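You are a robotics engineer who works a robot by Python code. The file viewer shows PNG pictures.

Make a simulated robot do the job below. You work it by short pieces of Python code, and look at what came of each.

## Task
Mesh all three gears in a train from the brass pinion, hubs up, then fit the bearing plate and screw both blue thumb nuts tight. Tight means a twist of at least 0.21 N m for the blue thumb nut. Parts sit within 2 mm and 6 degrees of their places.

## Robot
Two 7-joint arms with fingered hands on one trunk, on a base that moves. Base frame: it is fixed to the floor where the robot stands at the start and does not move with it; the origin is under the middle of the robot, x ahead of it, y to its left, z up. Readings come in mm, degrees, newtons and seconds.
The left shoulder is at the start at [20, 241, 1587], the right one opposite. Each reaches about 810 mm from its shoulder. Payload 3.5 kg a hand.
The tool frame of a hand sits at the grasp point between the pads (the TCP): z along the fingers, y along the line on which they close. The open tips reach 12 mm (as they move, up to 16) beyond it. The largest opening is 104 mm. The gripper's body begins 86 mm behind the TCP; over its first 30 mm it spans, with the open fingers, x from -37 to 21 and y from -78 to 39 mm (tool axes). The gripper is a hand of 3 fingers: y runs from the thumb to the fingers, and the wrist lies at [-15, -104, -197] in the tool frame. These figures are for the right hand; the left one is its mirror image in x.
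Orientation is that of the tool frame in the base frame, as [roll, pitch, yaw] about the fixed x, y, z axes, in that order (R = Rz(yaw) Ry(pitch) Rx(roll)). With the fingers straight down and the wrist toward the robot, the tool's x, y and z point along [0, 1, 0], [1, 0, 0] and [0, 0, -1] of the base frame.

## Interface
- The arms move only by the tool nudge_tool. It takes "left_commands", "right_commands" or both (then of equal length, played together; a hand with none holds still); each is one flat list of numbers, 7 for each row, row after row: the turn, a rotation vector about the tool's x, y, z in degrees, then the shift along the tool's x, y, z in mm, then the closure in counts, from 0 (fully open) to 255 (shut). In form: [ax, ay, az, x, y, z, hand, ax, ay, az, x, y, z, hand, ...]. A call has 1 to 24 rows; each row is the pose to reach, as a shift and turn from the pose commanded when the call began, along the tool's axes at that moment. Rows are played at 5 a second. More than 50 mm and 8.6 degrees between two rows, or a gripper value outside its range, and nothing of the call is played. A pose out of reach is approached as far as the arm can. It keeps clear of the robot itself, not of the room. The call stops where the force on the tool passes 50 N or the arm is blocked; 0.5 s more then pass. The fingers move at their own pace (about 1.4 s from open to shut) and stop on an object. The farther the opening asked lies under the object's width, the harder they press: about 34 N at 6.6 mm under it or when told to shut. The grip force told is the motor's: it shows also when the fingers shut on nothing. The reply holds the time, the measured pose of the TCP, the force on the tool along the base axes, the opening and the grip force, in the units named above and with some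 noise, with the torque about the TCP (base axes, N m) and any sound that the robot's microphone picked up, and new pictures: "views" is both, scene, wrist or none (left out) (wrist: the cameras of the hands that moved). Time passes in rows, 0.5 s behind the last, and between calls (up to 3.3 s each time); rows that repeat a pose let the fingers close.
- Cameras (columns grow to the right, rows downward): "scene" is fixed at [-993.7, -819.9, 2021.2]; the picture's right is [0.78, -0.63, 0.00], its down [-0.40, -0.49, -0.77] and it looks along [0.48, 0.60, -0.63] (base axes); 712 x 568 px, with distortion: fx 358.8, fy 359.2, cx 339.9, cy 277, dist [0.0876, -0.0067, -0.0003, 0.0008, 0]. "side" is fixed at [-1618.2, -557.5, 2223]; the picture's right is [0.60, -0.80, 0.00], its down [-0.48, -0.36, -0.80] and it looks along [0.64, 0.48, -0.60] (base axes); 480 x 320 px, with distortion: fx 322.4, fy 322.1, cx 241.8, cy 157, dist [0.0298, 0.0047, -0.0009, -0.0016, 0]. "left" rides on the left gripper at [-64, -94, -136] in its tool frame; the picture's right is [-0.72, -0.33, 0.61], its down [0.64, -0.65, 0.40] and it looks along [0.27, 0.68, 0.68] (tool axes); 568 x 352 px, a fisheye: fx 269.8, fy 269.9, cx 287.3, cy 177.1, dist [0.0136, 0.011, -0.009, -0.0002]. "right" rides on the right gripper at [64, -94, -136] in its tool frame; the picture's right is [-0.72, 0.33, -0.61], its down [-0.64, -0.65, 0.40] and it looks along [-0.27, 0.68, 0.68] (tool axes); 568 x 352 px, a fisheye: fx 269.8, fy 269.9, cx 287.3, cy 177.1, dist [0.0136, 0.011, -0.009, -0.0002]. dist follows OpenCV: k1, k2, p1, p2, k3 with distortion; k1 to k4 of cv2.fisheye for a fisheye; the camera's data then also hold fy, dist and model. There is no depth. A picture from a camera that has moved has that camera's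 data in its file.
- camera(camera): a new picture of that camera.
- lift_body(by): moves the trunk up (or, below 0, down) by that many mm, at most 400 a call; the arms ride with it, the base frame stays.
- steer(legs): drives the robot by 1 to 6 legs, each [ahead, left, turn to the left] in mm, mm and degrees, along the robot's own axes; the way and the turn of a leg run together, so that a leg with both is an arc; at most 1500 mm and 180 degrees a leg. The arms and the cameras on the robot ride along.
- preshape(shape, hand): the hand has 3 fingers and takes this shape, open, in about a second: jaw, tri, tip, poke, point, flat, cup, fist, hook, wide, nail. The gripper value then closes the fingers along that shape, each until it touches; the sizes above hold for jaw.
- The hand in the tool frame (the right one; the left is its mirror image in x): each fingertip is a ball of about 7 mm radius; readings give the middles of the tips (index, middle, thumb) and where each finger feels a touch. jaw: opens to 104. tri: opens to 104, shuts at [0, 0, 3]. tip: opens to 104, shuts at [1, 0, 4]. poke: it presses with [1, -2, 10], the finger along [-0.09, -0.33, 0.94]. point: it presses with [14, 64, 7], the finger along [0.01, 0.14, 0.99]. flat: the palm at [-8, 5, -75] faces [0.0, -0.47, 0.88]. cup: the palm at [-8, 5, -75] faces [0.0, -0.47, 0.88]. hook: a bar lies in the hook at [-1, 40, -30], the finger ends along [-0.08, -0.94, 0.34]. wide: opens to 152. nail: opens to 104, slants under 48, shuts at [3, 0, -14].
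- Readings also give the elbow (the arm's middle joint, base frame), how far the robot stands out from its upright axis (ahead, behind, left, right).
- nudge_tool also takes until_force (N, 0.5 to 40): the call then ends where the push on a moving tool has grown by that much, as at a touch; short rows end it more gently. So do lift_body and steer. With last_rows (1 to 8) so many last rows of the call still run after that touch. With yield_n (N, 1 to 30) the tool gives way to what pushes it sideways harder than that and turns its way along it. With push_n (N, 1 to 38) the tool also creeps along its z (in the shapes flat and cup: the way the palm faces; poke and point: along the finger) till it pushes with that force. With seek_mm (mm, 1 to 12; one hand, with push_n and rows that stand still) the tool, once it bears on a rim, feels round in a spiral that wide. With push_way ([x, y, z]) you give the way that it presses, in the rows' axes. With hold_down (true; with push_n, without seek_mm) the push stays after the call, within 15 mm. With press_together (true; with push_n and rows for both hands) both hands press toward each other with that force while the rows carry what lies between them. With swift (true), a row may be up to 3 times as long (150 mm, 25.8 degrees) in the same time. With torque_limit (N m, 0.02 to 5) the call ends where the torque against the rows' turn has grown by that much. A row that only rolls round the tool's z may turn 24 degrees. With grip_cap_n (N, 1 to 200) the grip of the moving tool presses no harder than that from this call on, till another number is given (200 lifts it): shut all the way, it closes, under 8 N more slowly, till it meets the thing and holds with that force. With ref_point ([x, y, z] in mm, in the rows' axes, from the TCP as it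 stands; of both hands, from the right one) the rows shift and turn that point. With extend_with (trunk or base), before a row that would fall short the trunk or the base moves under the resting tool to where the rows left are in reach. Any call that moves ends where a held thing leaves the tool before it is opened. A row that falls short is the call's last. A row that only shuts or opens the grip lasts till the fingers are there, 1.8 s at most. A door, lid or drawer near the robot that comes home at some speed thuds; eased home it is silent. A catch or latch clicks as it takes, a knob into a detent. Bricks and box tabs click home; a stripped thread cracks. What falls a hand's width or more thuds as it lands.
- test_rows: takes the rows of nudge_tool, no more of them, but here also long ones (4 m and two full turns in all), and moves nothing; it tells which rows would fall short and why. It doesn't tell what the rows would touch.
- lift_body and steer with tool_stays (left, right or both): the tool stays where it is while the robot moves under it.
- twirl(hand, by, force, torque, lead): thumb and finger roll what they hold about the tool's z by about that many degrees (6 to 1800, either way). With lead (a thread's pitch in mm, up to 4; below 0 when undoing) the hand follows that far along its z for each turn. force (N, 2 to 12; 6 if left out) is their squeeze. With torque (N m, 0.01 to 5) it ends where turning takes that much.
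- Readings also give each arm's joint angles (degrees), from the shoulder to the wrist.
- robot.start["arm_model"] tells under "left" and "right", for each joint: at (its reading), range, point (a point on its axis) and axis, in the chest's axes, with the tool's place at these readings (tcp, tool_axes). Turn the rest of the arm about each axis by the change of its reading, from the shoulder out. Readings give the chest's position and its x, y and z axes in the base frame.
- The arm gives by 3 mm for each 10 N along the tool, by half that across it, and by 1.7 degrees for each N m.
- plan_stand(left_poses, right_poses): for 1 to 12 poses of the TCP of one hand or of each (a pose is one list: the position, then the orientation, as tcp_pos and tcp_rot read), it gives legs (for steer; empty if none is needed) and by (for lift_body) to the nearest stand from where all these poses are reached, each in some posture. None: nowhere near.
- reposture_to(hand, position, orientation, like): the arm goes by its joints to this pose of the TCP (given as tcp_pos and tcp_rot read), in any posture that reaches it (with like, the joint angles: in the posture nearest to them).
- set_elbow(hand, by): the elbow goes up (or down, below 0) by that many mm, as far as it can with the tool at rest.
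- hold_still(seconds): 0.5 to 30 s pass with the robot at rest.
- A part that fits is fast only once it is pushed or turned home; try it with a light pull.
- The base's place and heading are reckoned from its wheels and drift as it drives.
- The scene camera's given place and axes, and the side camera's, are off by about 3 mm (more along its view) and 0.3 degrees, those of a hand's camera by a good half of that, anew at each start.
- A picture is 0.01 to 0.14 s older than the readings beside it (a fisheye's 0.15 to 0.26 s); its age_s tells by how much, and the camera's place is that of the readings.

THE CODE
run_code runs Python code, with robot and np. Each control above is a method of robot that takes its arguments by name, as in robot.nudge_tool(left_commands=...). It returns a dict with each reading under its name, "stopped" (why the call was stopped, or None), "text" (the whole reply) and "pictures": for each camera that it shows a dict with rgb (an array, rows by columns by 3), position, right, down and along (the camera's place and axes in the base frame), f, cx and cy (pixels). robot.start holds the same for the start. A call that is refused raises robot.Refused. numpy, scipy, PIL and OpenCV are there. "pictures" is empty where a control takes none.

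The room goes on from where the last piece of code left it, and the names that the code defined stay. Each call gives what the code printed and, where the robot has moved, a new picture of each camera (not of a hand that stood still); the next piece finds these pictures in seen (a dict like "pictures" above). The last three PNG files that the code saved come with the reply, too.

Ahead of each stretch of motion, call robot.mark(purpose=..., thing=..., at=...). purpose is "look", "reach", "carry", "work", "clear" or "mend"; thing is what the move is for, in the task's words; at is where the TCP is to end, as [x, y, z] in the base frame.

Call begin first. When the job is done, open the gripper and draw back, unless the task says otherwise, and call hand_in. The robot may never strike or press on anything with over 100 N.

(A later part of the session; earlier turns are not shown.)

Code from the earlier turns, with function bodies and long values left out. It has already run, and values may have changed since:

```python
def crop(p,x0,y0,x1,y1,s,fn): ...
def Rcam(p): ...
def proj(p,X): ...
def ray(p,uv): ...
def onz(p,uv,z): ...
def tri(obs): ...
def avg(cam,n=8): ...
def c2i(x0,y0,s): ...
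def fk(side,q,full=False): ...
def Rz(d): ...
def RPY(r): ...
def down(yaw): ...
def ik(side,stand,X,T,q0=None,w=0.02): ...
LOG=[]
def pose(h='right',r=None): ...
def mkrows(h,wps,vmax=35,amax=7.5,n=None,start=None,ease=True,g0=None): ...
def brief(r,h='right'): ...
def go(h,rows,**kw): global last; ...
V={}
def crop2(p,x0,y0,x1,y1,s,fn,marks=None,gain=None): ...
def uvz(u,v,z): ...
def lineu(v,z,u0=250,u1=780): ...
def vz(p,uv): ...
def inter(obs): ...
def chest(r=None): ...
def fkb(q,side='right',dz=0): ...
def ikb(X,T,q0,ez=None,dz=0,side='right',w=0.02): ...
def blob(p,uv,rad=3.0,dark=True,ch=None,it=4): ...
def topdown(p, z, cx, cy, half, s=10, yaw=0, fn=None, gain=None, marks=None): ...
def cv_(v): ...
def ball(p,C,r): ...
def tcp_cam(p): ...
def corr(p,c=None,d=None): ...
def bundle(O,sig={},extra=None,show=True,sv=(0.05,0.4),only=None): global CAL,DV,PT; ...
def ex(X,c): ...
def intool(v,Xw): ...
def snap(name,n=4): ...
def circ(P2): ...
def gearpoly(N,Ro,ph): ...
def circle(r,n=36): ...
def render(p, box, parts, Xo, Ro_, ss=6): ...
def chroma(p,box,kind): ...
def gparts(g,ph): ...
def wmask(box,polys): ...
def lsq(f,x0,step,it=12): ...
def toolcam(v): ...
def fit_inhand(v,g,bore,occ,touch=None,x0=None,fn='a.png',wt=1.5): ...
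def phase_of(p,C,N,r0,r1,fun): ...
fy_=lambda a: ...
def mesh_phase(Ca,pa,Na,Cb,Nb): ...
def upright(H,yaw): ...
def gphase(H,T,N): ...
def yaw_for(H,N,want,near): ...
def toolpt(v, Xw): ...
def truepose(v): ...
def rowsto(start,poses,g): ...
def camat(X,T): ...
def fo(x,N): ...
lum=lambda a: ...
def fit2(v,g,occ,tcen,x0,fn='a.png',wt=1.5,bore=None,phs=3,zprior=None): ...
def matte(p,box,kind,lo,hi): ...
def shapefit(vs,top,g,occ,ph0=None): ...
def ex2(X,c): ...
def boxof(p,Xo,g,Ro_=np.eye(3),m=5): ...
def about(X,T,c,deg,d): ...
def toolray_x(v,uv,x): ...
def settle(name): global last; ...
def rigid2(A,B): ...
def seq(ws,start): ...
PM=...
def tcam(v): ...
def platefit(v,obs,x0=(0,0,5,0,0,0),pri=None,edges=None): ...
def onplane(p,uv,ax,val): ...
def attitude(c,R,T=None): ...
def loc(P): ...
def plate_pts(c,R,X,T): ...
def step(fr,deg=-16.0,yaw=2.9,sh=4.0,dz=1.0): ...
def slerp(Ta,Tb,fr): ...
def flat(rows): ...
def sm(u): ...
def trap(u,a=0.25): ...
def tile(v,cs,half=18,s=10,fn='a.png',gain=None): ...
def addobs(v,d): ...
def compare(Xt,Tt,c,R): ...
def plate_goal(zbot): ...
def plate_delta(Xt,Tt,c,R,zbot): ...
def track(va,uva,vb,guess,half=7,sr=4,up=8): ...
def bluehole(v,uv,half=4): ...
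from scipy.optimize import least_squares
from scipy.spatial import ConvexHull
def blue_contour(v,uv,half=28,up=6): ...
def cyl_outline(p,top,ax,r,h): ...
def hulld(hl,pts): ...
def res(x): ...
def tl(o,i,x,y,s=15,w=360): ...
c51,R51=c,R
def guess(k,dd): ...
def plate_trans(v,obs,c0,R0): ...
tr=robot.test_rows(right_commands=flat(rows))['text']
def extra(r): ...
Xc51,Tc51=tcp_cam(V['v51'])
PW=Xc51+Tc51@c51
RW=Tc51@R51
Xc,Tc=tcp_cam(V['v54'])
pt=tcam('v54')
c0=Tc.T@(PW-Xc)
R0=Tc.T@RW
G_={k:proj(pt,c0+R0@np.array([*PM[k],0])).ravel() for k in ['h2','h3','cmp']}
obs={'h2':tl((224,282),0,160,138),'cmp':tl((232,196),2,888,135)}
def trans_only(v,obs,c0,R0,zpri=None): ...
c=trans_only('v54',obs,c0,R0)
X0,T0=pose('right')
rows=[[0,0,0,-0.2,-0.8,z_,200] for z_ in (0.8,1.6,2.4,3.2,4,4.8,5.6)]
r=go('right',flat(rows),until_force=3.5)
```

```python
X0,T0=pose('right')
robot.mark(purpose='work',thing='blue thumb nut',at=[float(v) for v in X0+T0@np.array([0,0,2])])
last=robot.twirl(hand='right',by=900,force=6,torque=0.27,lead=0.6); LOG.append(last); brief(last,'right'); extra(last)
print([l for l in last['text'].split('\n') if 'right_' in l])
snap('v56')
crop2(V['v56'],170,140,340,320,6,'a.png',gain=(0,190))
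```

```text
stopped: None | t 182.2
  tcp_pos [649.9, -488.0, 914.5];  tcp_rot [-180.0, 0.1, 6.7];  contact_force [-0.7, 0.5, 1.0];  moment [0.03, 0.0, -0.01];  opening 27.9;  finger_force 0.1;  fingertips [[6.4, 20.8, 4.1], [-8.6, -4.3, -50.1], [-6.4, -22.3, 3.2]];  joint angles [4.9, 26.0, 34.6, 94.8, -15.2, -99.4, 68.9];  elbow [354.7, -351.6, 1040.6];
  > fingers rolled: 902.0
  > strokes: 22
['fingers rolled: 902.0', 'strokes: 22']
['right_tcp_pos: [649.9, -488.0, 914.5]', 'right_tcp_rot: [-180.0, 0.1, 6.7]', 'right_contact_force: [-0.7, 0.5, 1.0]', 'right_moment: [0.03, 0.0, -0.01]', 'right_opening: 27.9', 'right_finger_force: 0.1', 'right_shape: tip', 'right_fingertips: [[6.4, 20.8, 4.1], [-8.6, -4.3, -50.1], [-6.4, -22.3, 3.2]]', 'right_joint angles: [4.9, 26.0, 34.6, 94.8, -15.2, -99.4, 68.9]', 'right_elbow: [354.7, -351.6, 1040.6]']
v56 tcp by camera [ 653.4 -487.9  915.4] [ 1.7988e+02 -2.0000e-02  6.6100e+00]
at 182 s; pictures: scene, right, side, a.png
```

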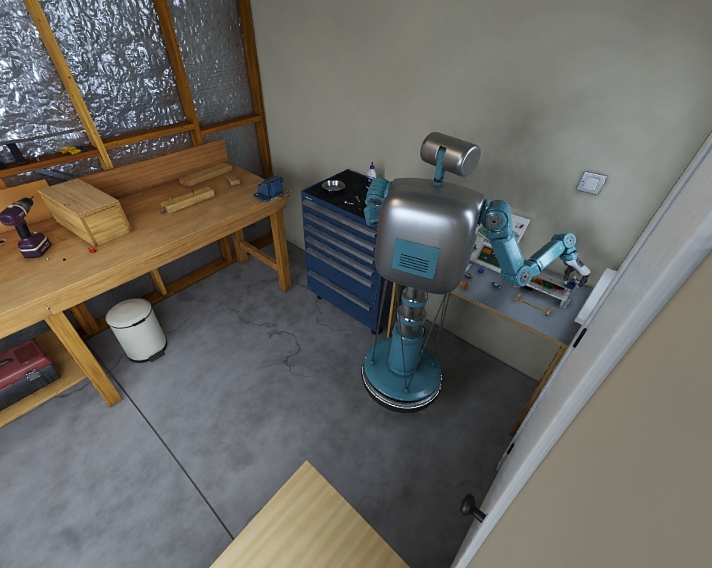

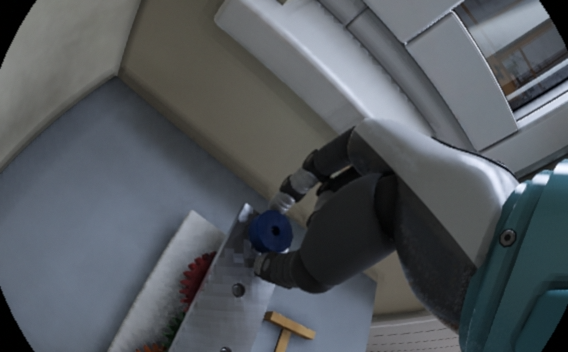

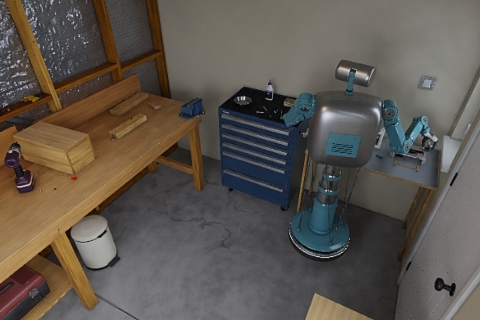

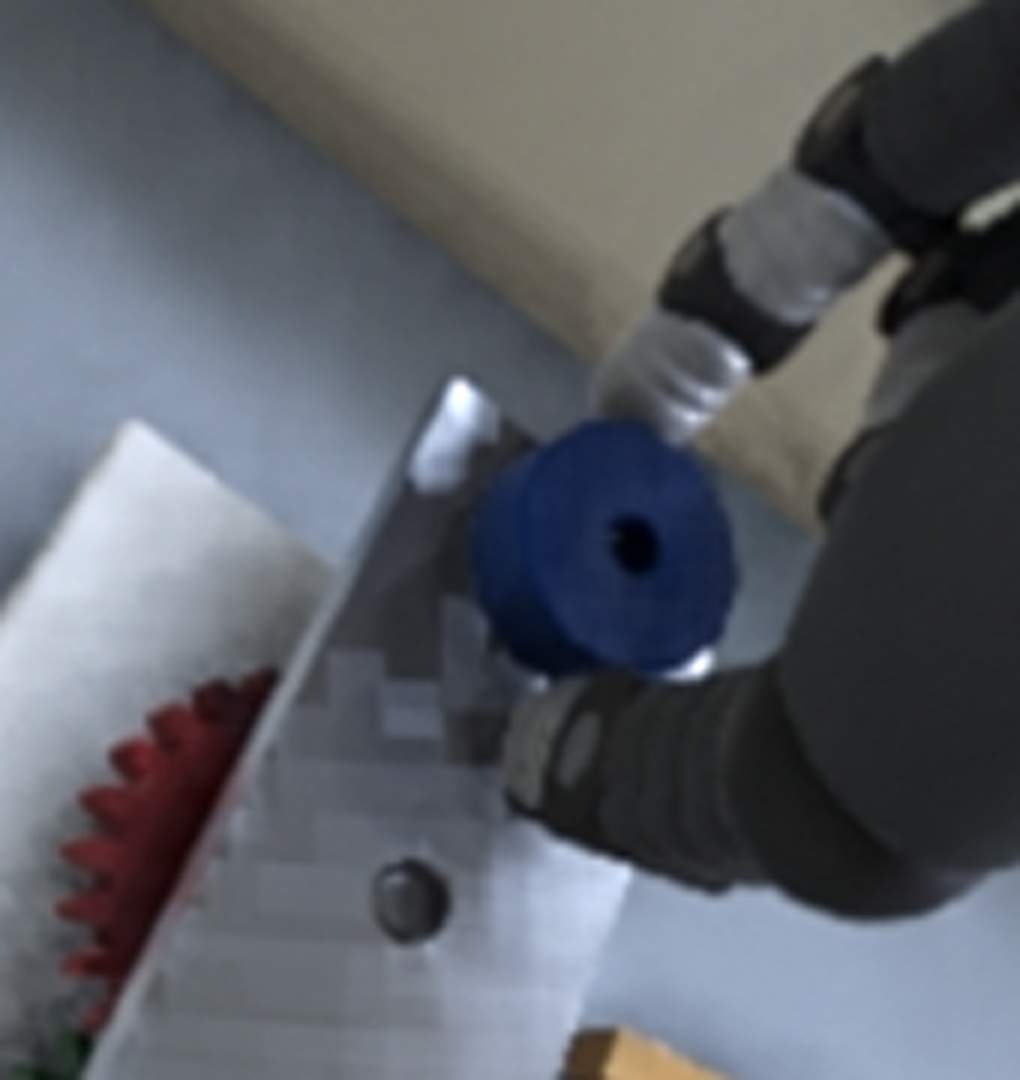

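```python
def nut_height(v,obs,hole,end=-90.6,c0=None,R0=None):
    Xc,Tc=tcp_cam(V[v]); p=tcam(v)
    c0=Tc.T@(PW-Xc); R0=Tc.T@RW
    def res(x):
        base=x[:3]+R0@np.array([end,0,0])
        o=[(proj(p,x[:3]+R0@np.array([*PM[k],0])).ravel()-uv)/0.3 for k,uv in obs.items()]
        return np.r_[np.concatenate(o),(x[:3]-c0)/2.0,(proj(p,base-R0[:,2]*x[3]).ravel()-hole)/0.3]
    s=least_squares(res,[*c0,15]); base=s.x[:3]+R0@np.array([end,0,0])
    print(v,'stud base in tool',np.round(base,2),'nut top over plate',round(s.x[3],2),'res',np.round(s.fun,1))
    return base,s.x[3]
f=c2i(170,140,6)
nut_height('v54',{'h2':f(388,906),'cmp':f(441,392)},f(636,543))
nut_height('v55',{'h2':f(401,898),'cmp':f(451,376)},f(642,537))
nut_height('v56',{'h2':f(411,900),'cmp':f(460,374)},f(635,545))
crop2(V['v56'],242,200,302,260,15,'b.png',gain=(0,110))
```

```text
v54 stud base in tool [-2.000e-01 -1.000e-02  1.904e+01] nut top over plate 19.95 res [ 0.7 -1.  -1.8 -1.4  1.   0.8 -0.1  1.   2.3]
v55 stud base in tool [ 0.33  0.28 15.68] nut top over plate 17.91 res [ 0.2 -0.7 -0.8 -0.3  0.5  0.4 -1.   0.4  1. ]
v56 stud base in tool [-0.06  0.1  13.91] nut top over plate 14.45 res [ 0.2 -0.4 -0.6 -0.2  1.   0.6 -0.7  0.3  0.7]
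at 182 s; pictures: b.png
```

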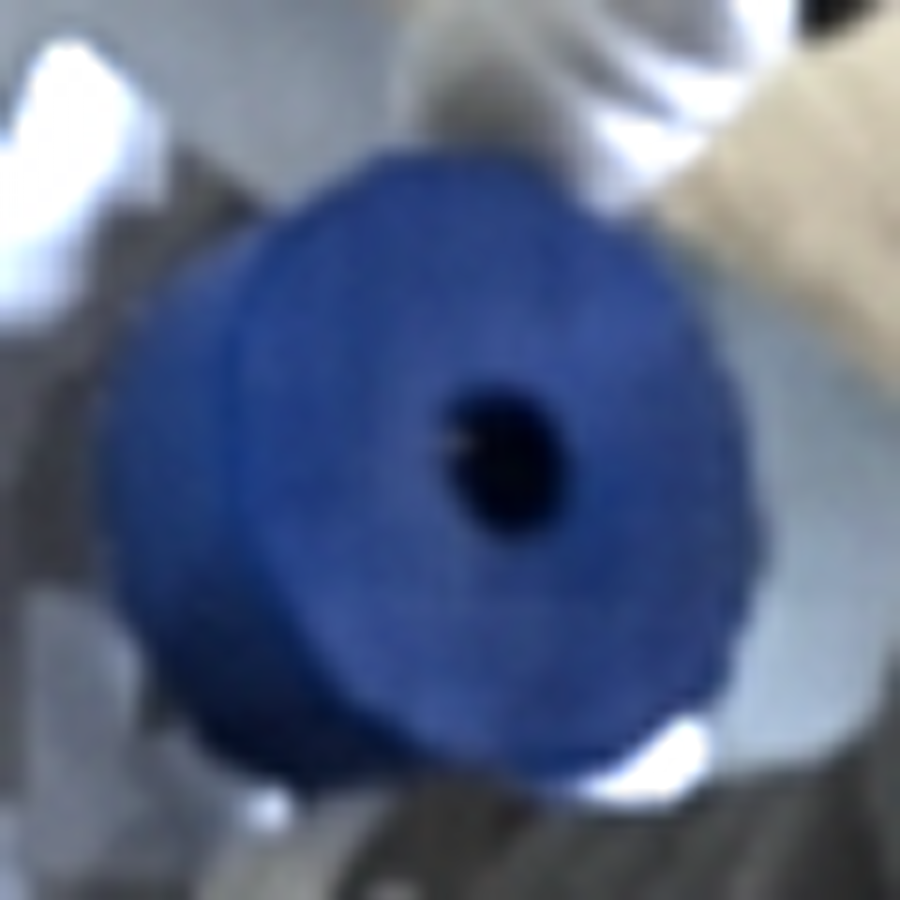

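```python
X0,T0=pose('right')
robot.mark(purpose='work',thing='blue thumb nut',at=[float(v) for v in X0+T0@np.array([0,0,1.6])])
last=robot.twirl(hand='right',by=1000,force=8,torque=0.28,lead=0.7); LOG.append(last); brief(last,'right'); extra(last)
snap('v57')
crop2(V['v57'],170,140,340,320,6,'a.png',gain=(0,190))
```

```text
stopped: the twist at the wrist rose to the torque asked for | t 246.8
  tcp_pos [653.1, -480.5, 911.9];  tcp_rot [-178.3, -0.9, -33.6];  contact_force [-0.3, -0.3, 0.3];  moment [0.0, 0.03, -0.03];  opening 54.1;  finger_force 0.1;  fingertips [[0.1, 34.3, 4.1], [-9.1, -4.1, -46.0], [0.7, -35.8, 2.7]];  joint angles [38.8, 11.4, 59.0, 75.5, -60.5, -97.7, 80.5];  elbow [463.1, -231.4, 1075.3];
  > left_mean force: [0.1, 0.24, -0.01]
  > right_mean force: [0.29, -0.87, 0.24]
  > fingers rolled: 427.0
  > strokes: 12
  > stopped: the twist at the wrist rose to the torque asked for
['fingers rolled: 427.0', 'strokes: 12', 'stopped: the twist at the wrist rose to the torque asked for']
v57 tcp by camera [ 656.  -481.2  911. ] [-178.32   -1.07  -33.49]
at 247 s; pictures: scene, right, side, a.png
```

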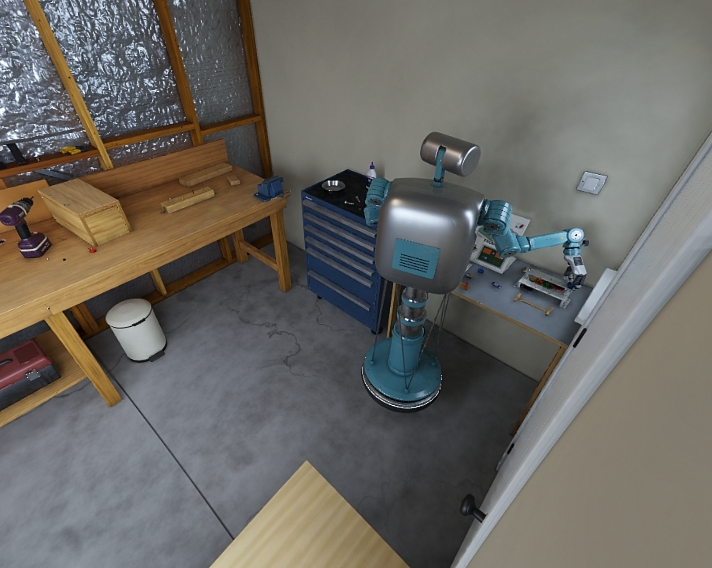

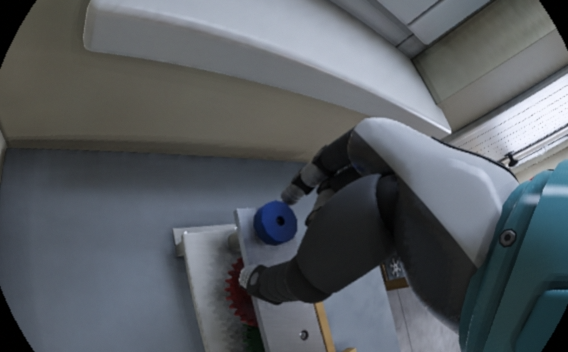

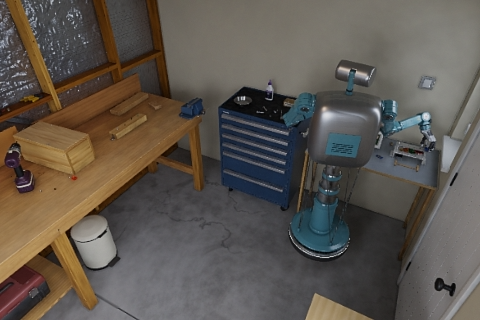

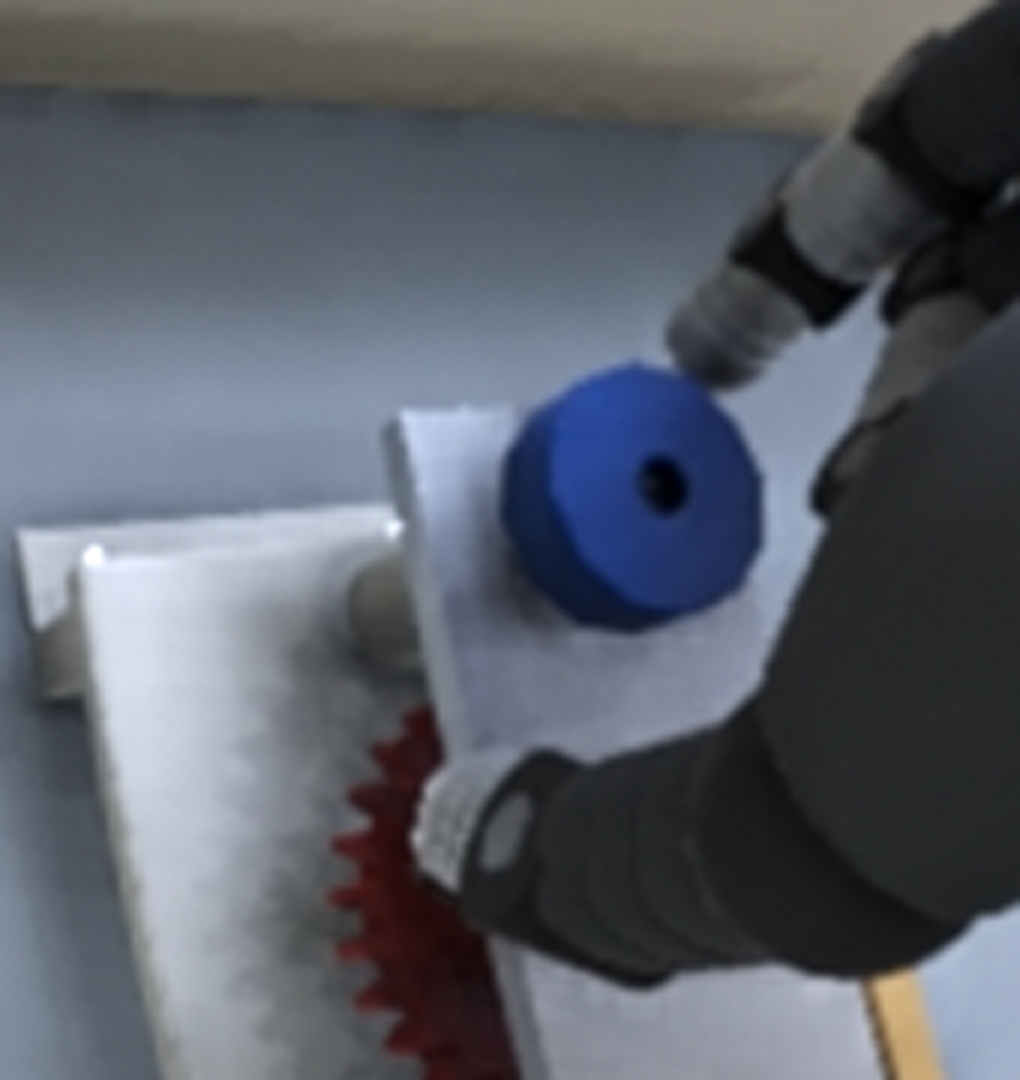

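```python
print(last['text'])
Xc,Tc=tcp_cam(V['v57']); pt=tcam('v57')
c0=Tc.T@(PW-Xc); R0=Tc.T@RW
G_={k:proj(pt,c0+R0@np.array([*PM[k],0])).ravel() for k in ['h3','cmp']}
tile('v57',[(G_[k][0],G_[k][1],[G_[k]]) for k in G_],half=12,s=15,gain=(20,220))
crop2(V['v57'],245,192,305,252,15,'b.png',gain=(0,170))
crop2(V['v57'],160,180,420,352,5,'c.png',gain=(0,200))
```

```text
time_s: 246.8
left_tcp_pos: [459.8, 109.5, 976.0]
left_tcp_rot: [180.0, 0.0, 61.9]
left_contact_force: [-0.1, -1.0, 0.4]
left_mean force: [0.1, 0.24, -0.01]
left_moment: [0.01, 0.0, 0.03]
left_opening: 103.6
left_finger_force: 0.1
left_shape: jaw
left_fingertips: [[-4.9, 57.6, 3.6], [11.0, 58.6, 4.4], [0.3, -58.7, 2.3]]
left_joint angles: [38.6, 20.4, -58.5, 119.0, 32.9, -79.7, 18.0]
left_elbow: [185.3, 354.1, 1073.5]
right_tcp_pos: [653.1, -480.5, 911.9]
right_tcp_rot: [-178.3, -0.9, -33.6]
right_contact_force: [-0.3, -0.3, 0.3]
right_mean force: [0.29, -0.87, 0.24]
right_moment: [0.0, 0.03, -0.03]
right_opening: 54.1
right_finger_force: 0.1
right_shape: tip
right_fingertips: [[0.1, 34.3, 4.1], [-9.1, -4.1, -46.0], [0.7, -35.8, 2.7]]
right_joint angles: [38.8, 11.4, 59.0, 75.5, -60.5, -97.7, 80.5]
right_elbow: [463.1, -231.4, 1075.3]
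trunk travel left (down, up): [-400.0, 354.0]
robot x, y, heading: [123.9, -34.4, 25.5]
stands out: [428.0, 240.0, 390.0, 670.0]
chest position: [142.7, -24.5, 1306.2]
chest axes: [[0.9011, 0.4293, -0.0614], [-0.4301, 0.9028, 0.0], [0.0554, 0.0264, 0.9981]]
fingers rolled: 427.0
strokes: 12
stopped: the twist at the wrist rose to the torque asked for
0 origin 294 324
1 origin 227 197
at 247 s; pictures: a.png, b.png, c.png
```

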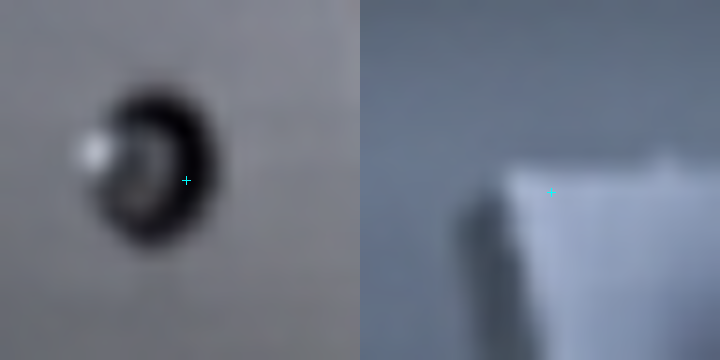

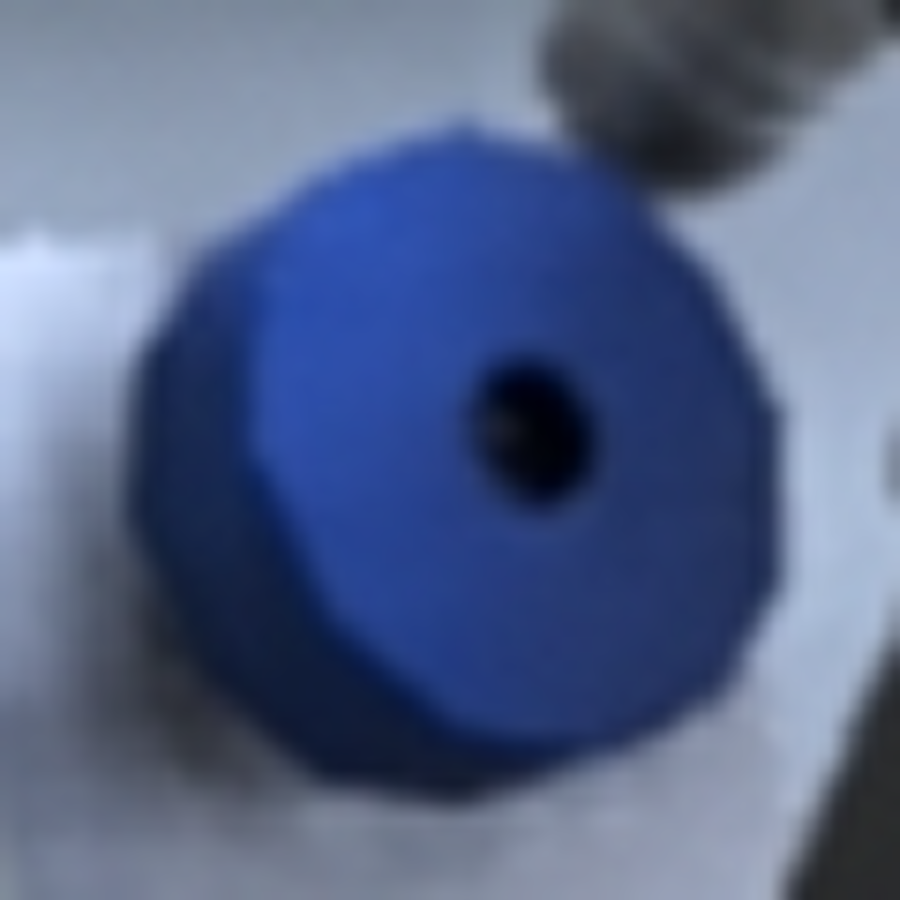

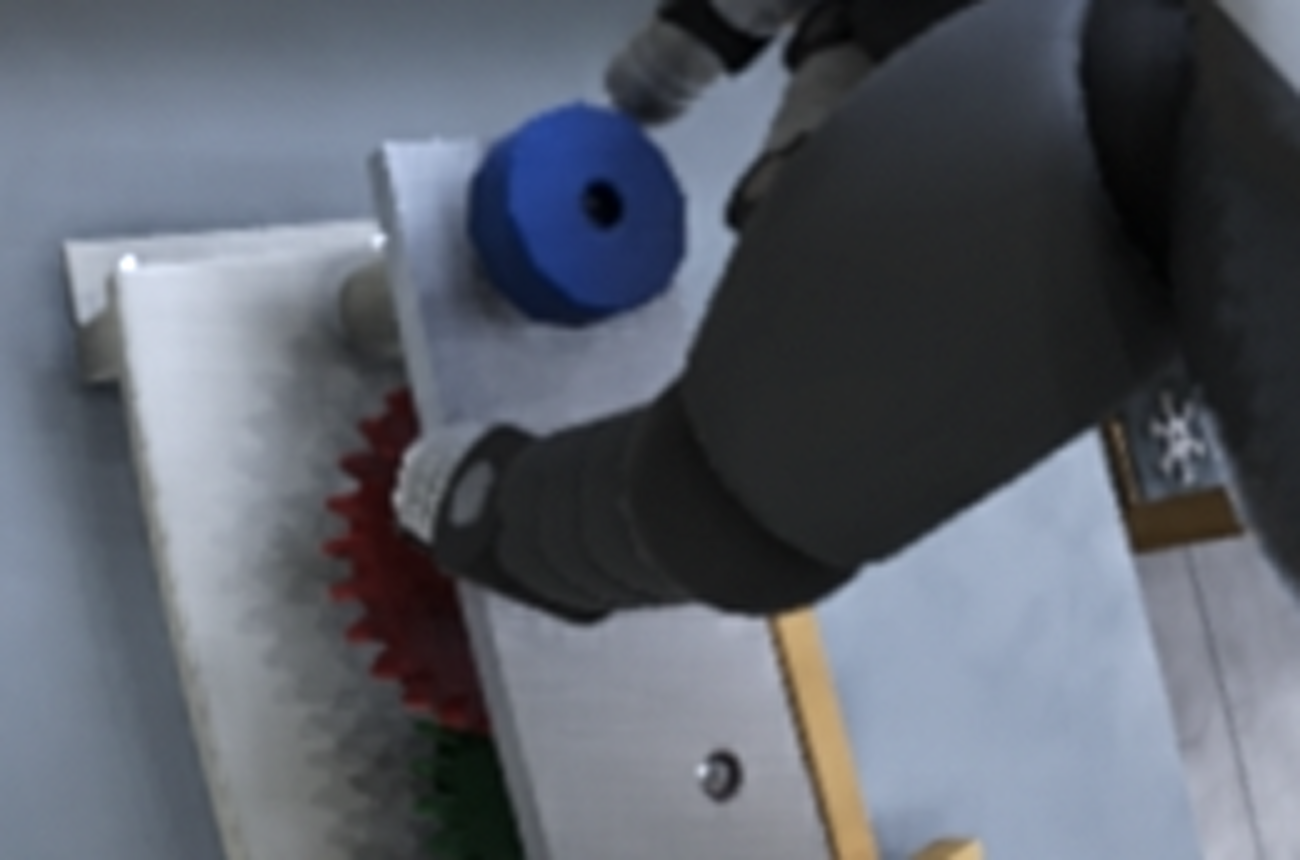

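```python
base,hh=nut_height('v57',{'h3':tl((294,324),0,152,167),'cmp':tl((227,197),1,502,168)},c2i(245,192,15)(533,434))
R0=Tc.T@RW
def gon(base,R0,z,ph,rr=14.3): return [base+R0@np.array([rr*np.cos(q+ph),rr*np.sin(q+ph),-z]) for q in np.arange(12)*np.pi/6]
def fit_gon(v,hole,top,R0,excl=None,half=28):
    p=tcam(v); cn=blue_contour(v,hole,half=half)
    if excl is not None: cn=cn[~excl(cn)]
    def outline(x):
        P=np.array(gon(top+R0@np.array([x[3],x[4],0]),R0,0,x[0],x[1])+gon(top+R0@np.array([x[3],x[4],0]),R0,-x[2],x[0],x[1]))
        return ConvexHull(proj(p,P)),P
    best=None
    for ph in np.radians([0,7.5,15,22.5]):
        s=least_squares(lambda x:np.r_[hulld(outline(x)[0],cn)-0.3,x[3:]/1.0],[ph,14.3,12,0,0],loss='soft_l1',f_scale=0.4)
        if best is None or s.cost<best.cost: best=s
    x=best.x; print(v,'phase',round(np.degrees(x[0])%30,1),'R',round(x[1],2),'H',round(x[2],2),'off',np.round(x[3:],2),'rms',np.std(best.fun).round(2))
    return x,outline(x)[1]
top=base-R0[:,2]*hh
x,P=fit_gon('v57',(280,221),top,R0)
crop2(V['v57'],245,192,305,252,15,'b.png',gain=(0,170),marks=list(proj(pt,P)))
```

```text
v57 stud base in tool [ 1.16  7.46 10.86] nut top over plate 13.91 res [-0.9  0.6  1.3  0.1  1.1 -0.2  0.1 -0.3 -0.6]
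v57 phase 1.8 R 13.95 H 9.88 off [0.16 0.51] rms 0.33
at 247 s; pictures: b.png
```

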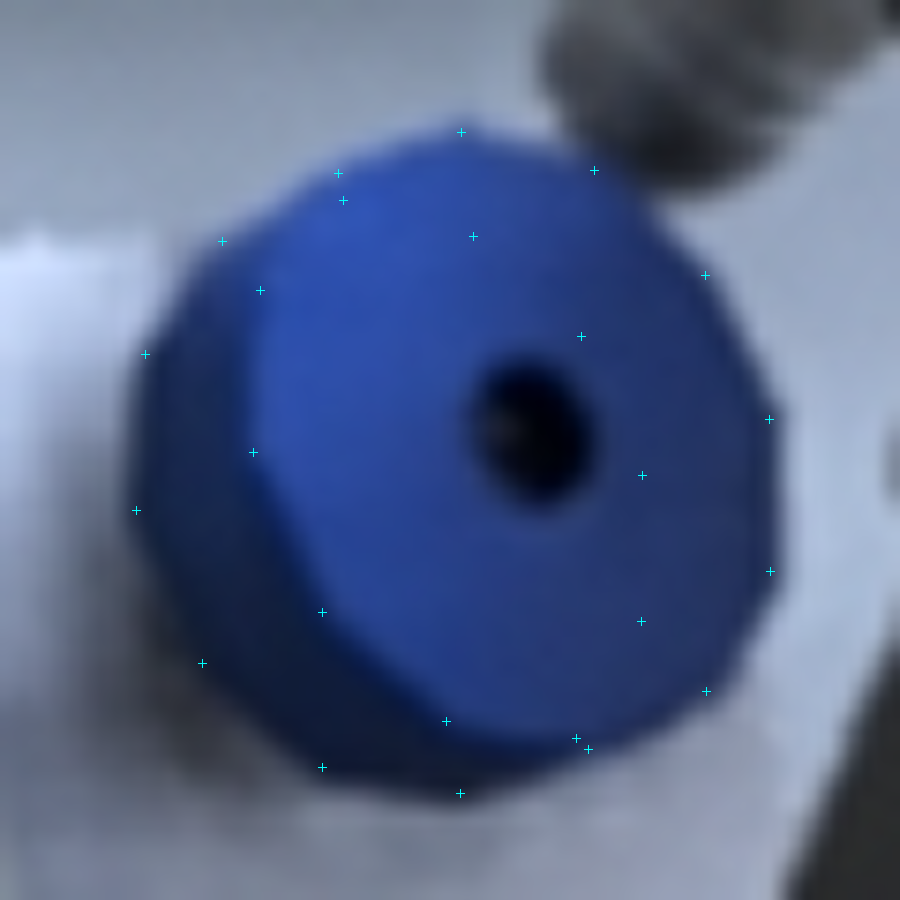

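```python
X0,T0=pose('right')
ax=R0[:,2]; rv=np.cross([0,0,1.],ax); rv=rv/np.linalg.norm(rv)*np.degrees(np.arcsin(np.linalg.norm(rv))); 
# go back to plumb by the readings
ax2=T0.T@np.array([0,0,-1.]); rv2=np.degrees(np.cross([0,0,1.],ax2)); print(rv,rv2)
rv=(rv+rv2)/2
d=base-ax*12.4-np.array([0,0.3,0]); print(d)
robot.mark(purpose='work',thing='blue thumb nut',at=[float(v) for v in X0+T0@d])
rows=[[*(rv*a),*(d*a),g] for a,g in [(0.45,135),(0.9,148),(1,162),(1,180),(1,205),(1,205)]]
r=go('right',flat(rows),grip_cap_n=24)
snap('v58')
crop2(V['v58'],190,160,340,310,6,'a.png',gain=(0,190))
ms=[robot.camera(camera='side') for i in range(3)]
print([m.get('right_moment') for m in ms],[m.get('time_s') for m in ms], ms[0]['text'][:200])
```

```text
[-2.45608677 -0.9861711   0.        ] [-1.69954089 -0.89996299  0.        ]
[ 1.37692773  6.62893841 -1.53051114]
stopped: None | t 249.2
  tcp_pos [651.4, -485.2, 913.6];  tcp_rot [179.5, 0.0, -33.7];  contact_force [-1.1, 2.5, 0.4];  moment [0.04, -0.02, -0.13];  opening 27.1;  finger_force 24.2;  fingertips [[9.2, 15.7, 3.0], [-9.8, -3.9, -54.5], [0.5, -18.3, 2.1]];  joint angles [38.9, 12.5, 58.3, 73.6, -61.9, -98.3, 80.9];  elbow [463.1, -235.8, 1079.2];
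  > left_mean force: [0.08, -0.01, -0.13]
  > right_mean force: [-0.54, 0.42, 0.19]
  > right_touch: [[8.0, 12.1, 2.9], -, [1.9, -14.6, 1.7]]
  > right joints allow a turn about the tool's z of: [60.0, -220.0]
v58 tcp by camera [ 653.1 -485.5  915. ] [ 1.7958e+02 -6.0000e-02 -3.3730e+01]
[None, None, None] [None, None, None] taken
at 249 s; pictures: scene, right, side, a.png
```

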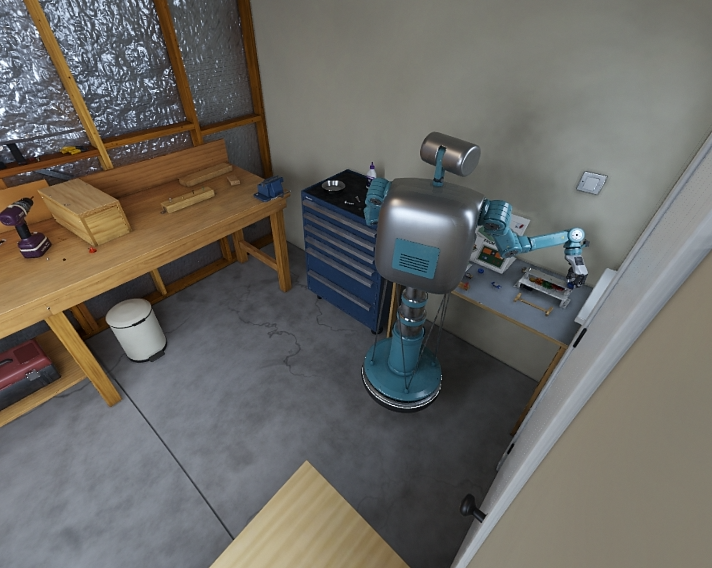

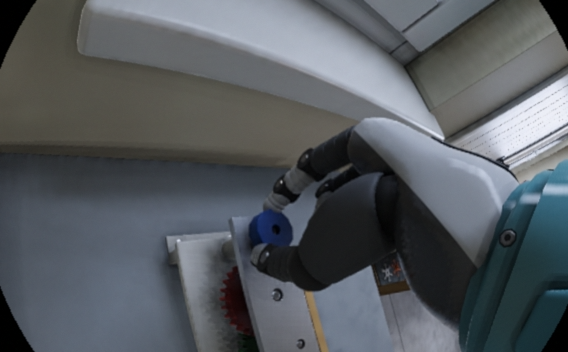

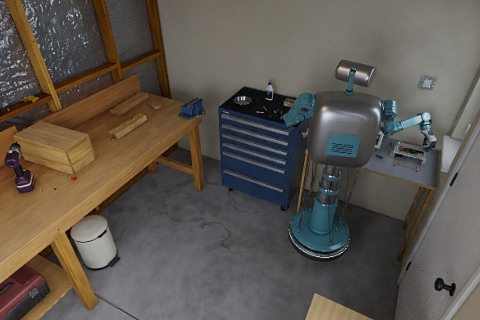

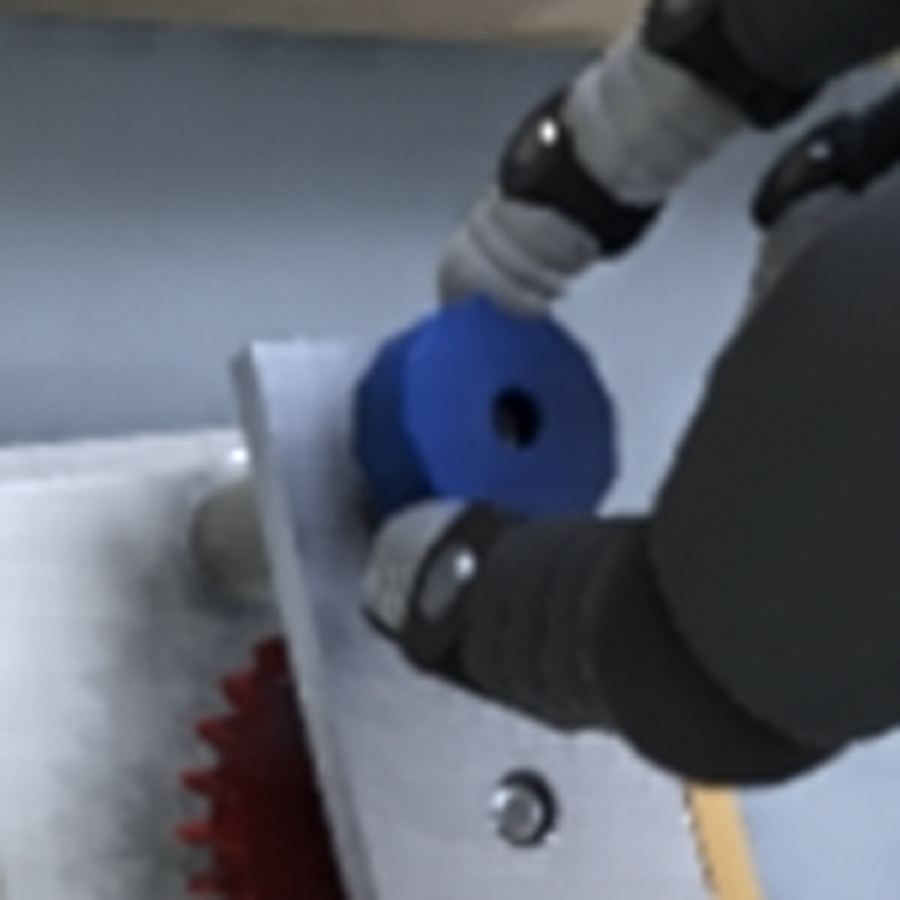

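```python
X0,T0=pose('right')
robot.mark(purpose='work',thing='blue thumb nut',at=[float(v) for v in X0])
rows=[[0,0,a,0,0,0,205] for a in (0,1.5,4,7,10,13,15,15)]
r=go('right',flat(rows),grip_cap_n=11,torque_limit=0.42)
snap('v59')
crop2(V['v59'],190,160,340,310,6,'a.png',gain=(0,190))
```

```text
stopped: None | t 251.7
  tcp_pos [654.3, -490.5, 914.2];  tcp_rot [179.6, -0.6, -48.0];  contact_force [9.0, -7.8, -0.3];  moment [0.05, -0.08, 0.25];  opening 25.4;  finger_force 11.0;  fingertips [[2.9, 15.8, 3.3], [-8.5, -3.2, -58.9], [1.0, -19.3, 1.8]];  joint angles [44.3, 16.9, 60.6, 63.2, -65.4, -102.3, 94.9];  elbow [489.7, -249.5, 1102.5];
  > right_touch: [[0.0, 12.9, 3.0], -, [-0.3, -12.8, 2.8]]
  > right joints allow a turn about the tool's z of: [40.0, -240.0]
v59 tcp by camera [ 657.1 -490.8  914.8] [179.54  -0.63 -47.83]
at 252 s; pictures: scene, right, side, a.png
```

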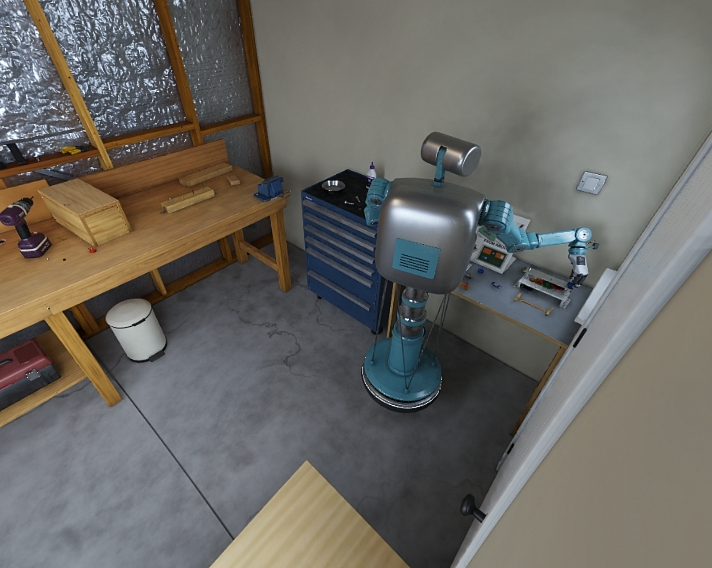

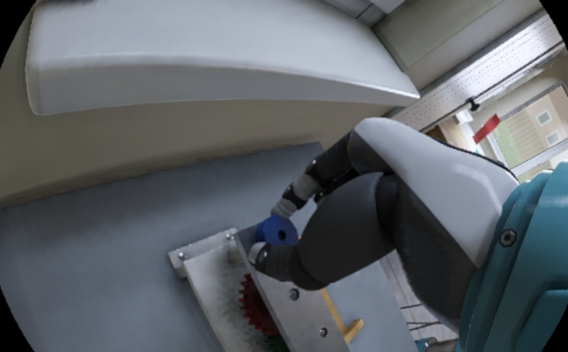

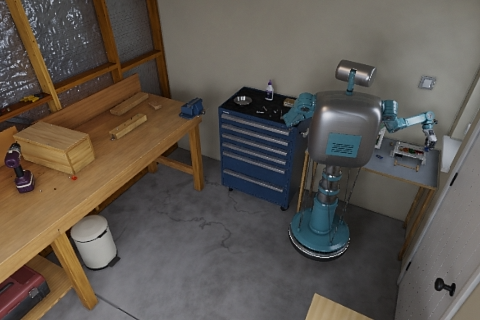

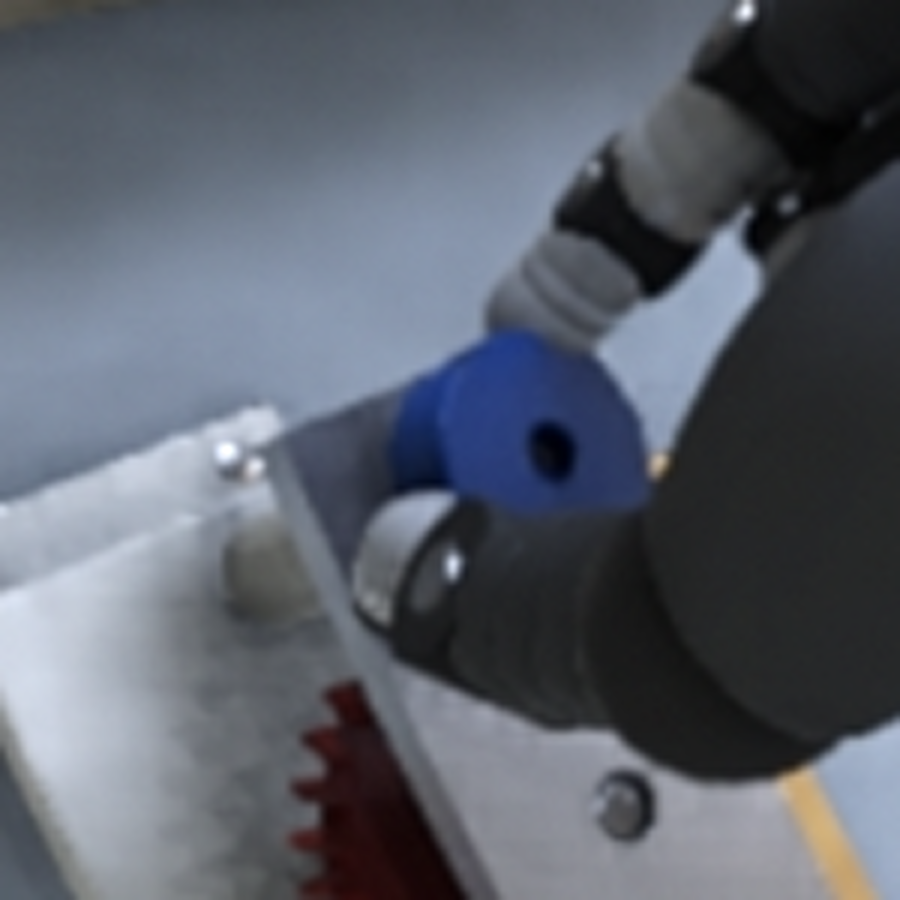

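```python
print(last['text'].split('right_tcp_pos')[1])
r=robot.hold_still(seconds=0.5); print(r['right_moment'],r['right_contact_force'],r['right_mean force'],r['right_tcp_pos'],r['right_fingertips'])
last=r; snap('v60')
for v in ['v58','v60']:
    Xc,Tc=tcp_cam(V[v]); pt=tcam(v); c0=Tc.T@(PW-Xc); R0=Tc.T@RW
    print(v,{k:np.round(proj(pt,c0+R0@np.array([*PM[k],0])).ravel(),1) for k in ['h2','h3','cmp']})
crop2(V['v58'],225,195,345,352,6,'a.png',gain=(0,170))
crop2(V['v60'],225,195,345,352,6,'b.png',gain=(0,170))
```

```text
: [654.3, -490.5, 914.2]
right_tcp_rot: [179.6, -0.6, -48.0]
right_contact_force: [9.0, -7.8, -0.3]
right_moment: [0.05, -0.08, 0.25]
right_opening: 25.4
right_finger_force: 11.0
right_shape: tip
right_fingertips: [[2.9, 15.8, 3.3], [-8.5, -3.2, -58.9], [1.0, -19.3, 1.8]]
right_touch: [[0.0, 12.9, 3.0], -, [-0.3, -12.8, 2.8]]
right_joint angles: [44.3, 16.9, 60.6, 63.2, -65.4, -102.3, 94.9]
right_elbow: [489.7, -249.5, 1102.5]
right joints allow a turn about the tool's z of: [40.0, -240.0]
trunk travel left (down, up): [-400.0, 354.0]
robot x, y, heading: [123.9, -34.4, 25.5]
stands out: [439.0, 240.0, 389.0, 686.0]
chest position: [144.3, -24.3, 1304.7]
chest axes: [[0.901, 0.4293, -0.0618], [-0.43, 0.9028, 0.0012], [0.0563, 0.0255, 0.9981]]
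[0.01, -0.06, 0.21] [9.3, -8.5, -0.3] [8.83, -8.83, 0.05] [654.3, -490.5, 914.2] [[2.9, 15.8, 3.3], [-8.5, -3.2, -58.9], [1.0, -19.3, 1.8]]
v60 tcp by camera [ 657.  -490.7  914.8] [179.55  -0.63 -47.83]
v58 {'h2': array([277.8, 294. ]), 'h3': array([300.4, 342.3]), 'cmp': array([232.6, 217.2])}
v60 {'h2': array([295.4, 293.6]), 'h3': array([324.1, 331.3]), 'cmp': array([237.6, 232.1])}
at 252 s; pictures: scene, side, a.png, b.png
```

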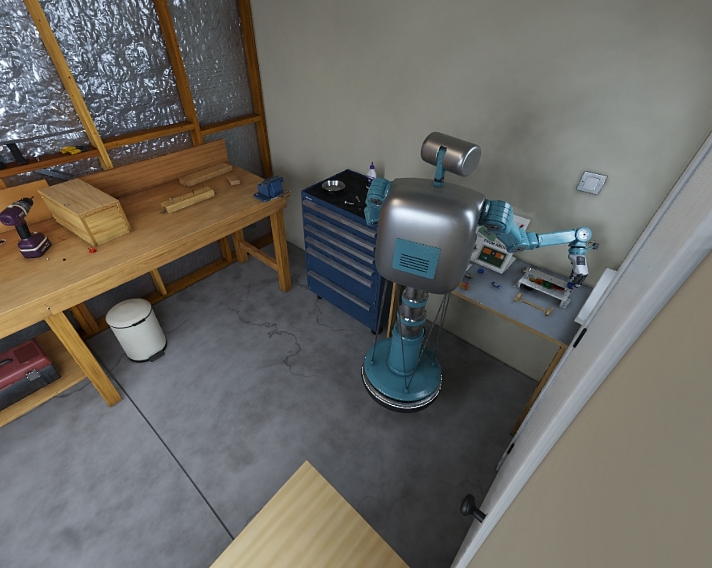

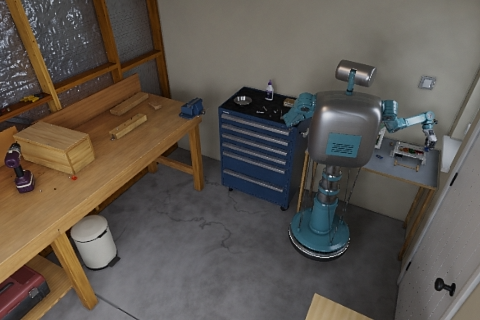

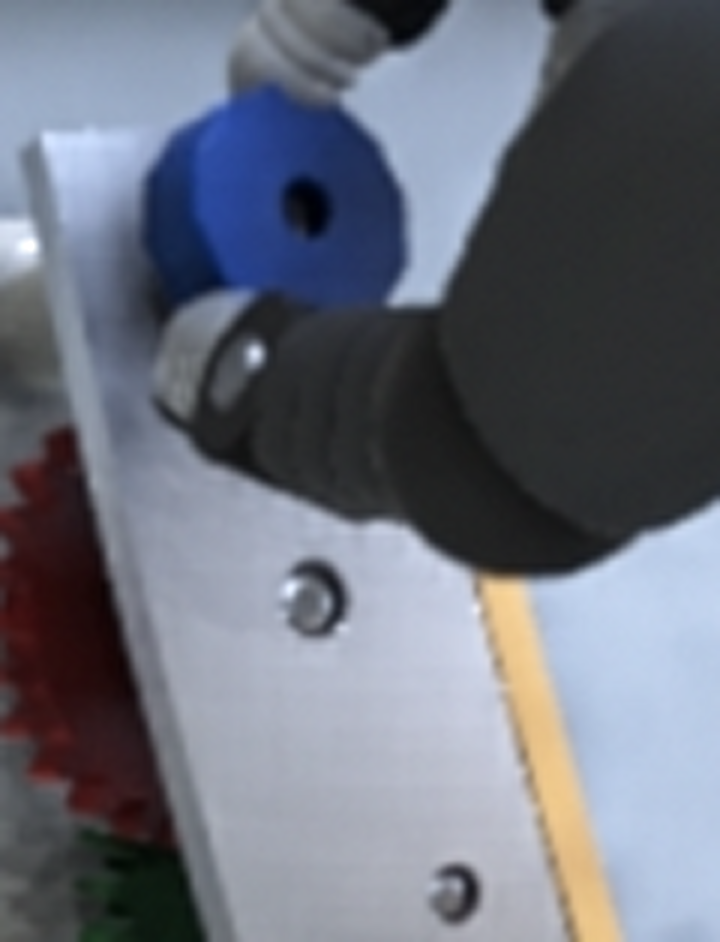

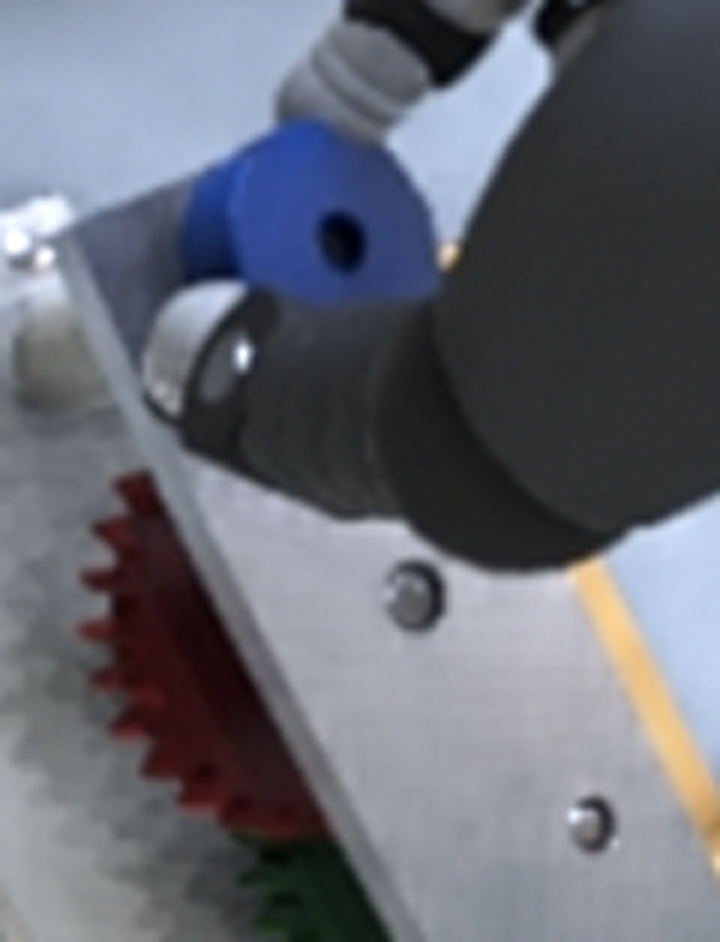

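```python
f=c2i(225,195,6)
out={}
for v,obs_,hole,ycut in [('v58',{'h2':f(313,599),'h3':f(455,893),'cmp':f(42,130)},f(306,208),240),('v60',{'h2':f(414,596),'h3':f(591,824),'cmp':f(70,225)},f(343,241),239)]:
    base,hh=nut_height(v,obs_,hole)
    Xc,Tc=tcp_cam(V[v]); R0=Tc.T@RW; pt=tcam(v)
    x,P=fit_gon(v,hole,base-R0[:,2]*hh,R0,excl=lambda cn:(cn[:,1]>ycut)|((cn[:,0]>296)&(v=='v60')&(cn[:,1]>234)))
    out[v]=base
    crop2(V[v],245,200,305,260,12,v+'.png',gain=(0,170),marks=list(proj(pt,P)))
X0,T0=pose('right')
F=np.array([8.9,-8.5,0]); rn=T0@out['v60']/1000
print('torque about the stud axis (base z):',0.23-np.cross(rn,F)[2])
```

```text
v58 stud base in tool [ 0.56  0.99 13.19] nut top over plate 13.76 res [ 1.7  0.1 -1.  -0.3 -0.5  0.8  0.7 -0.6 -0.9 -0.3 -0.7]
v58 phase 30.0 R 14.15 H 8.86 off [0.54 0.99] rms 0.5
v60 stud base in tool [-5.82  0.93 14.63] nut top over plate 14.46 res [ 1.5 -0.1 -0.6 -0.6 -1.1 -0.   0.5 -0.4  0.   0.2  0.6]
v60 phase 6.9 R 13.79 H 10.0 off [-0.47  1.33] rms 0.58
torque about the stud axis (base z): 0.22262889947310352
at 252 s; pictures: v58.png, v60.png
```

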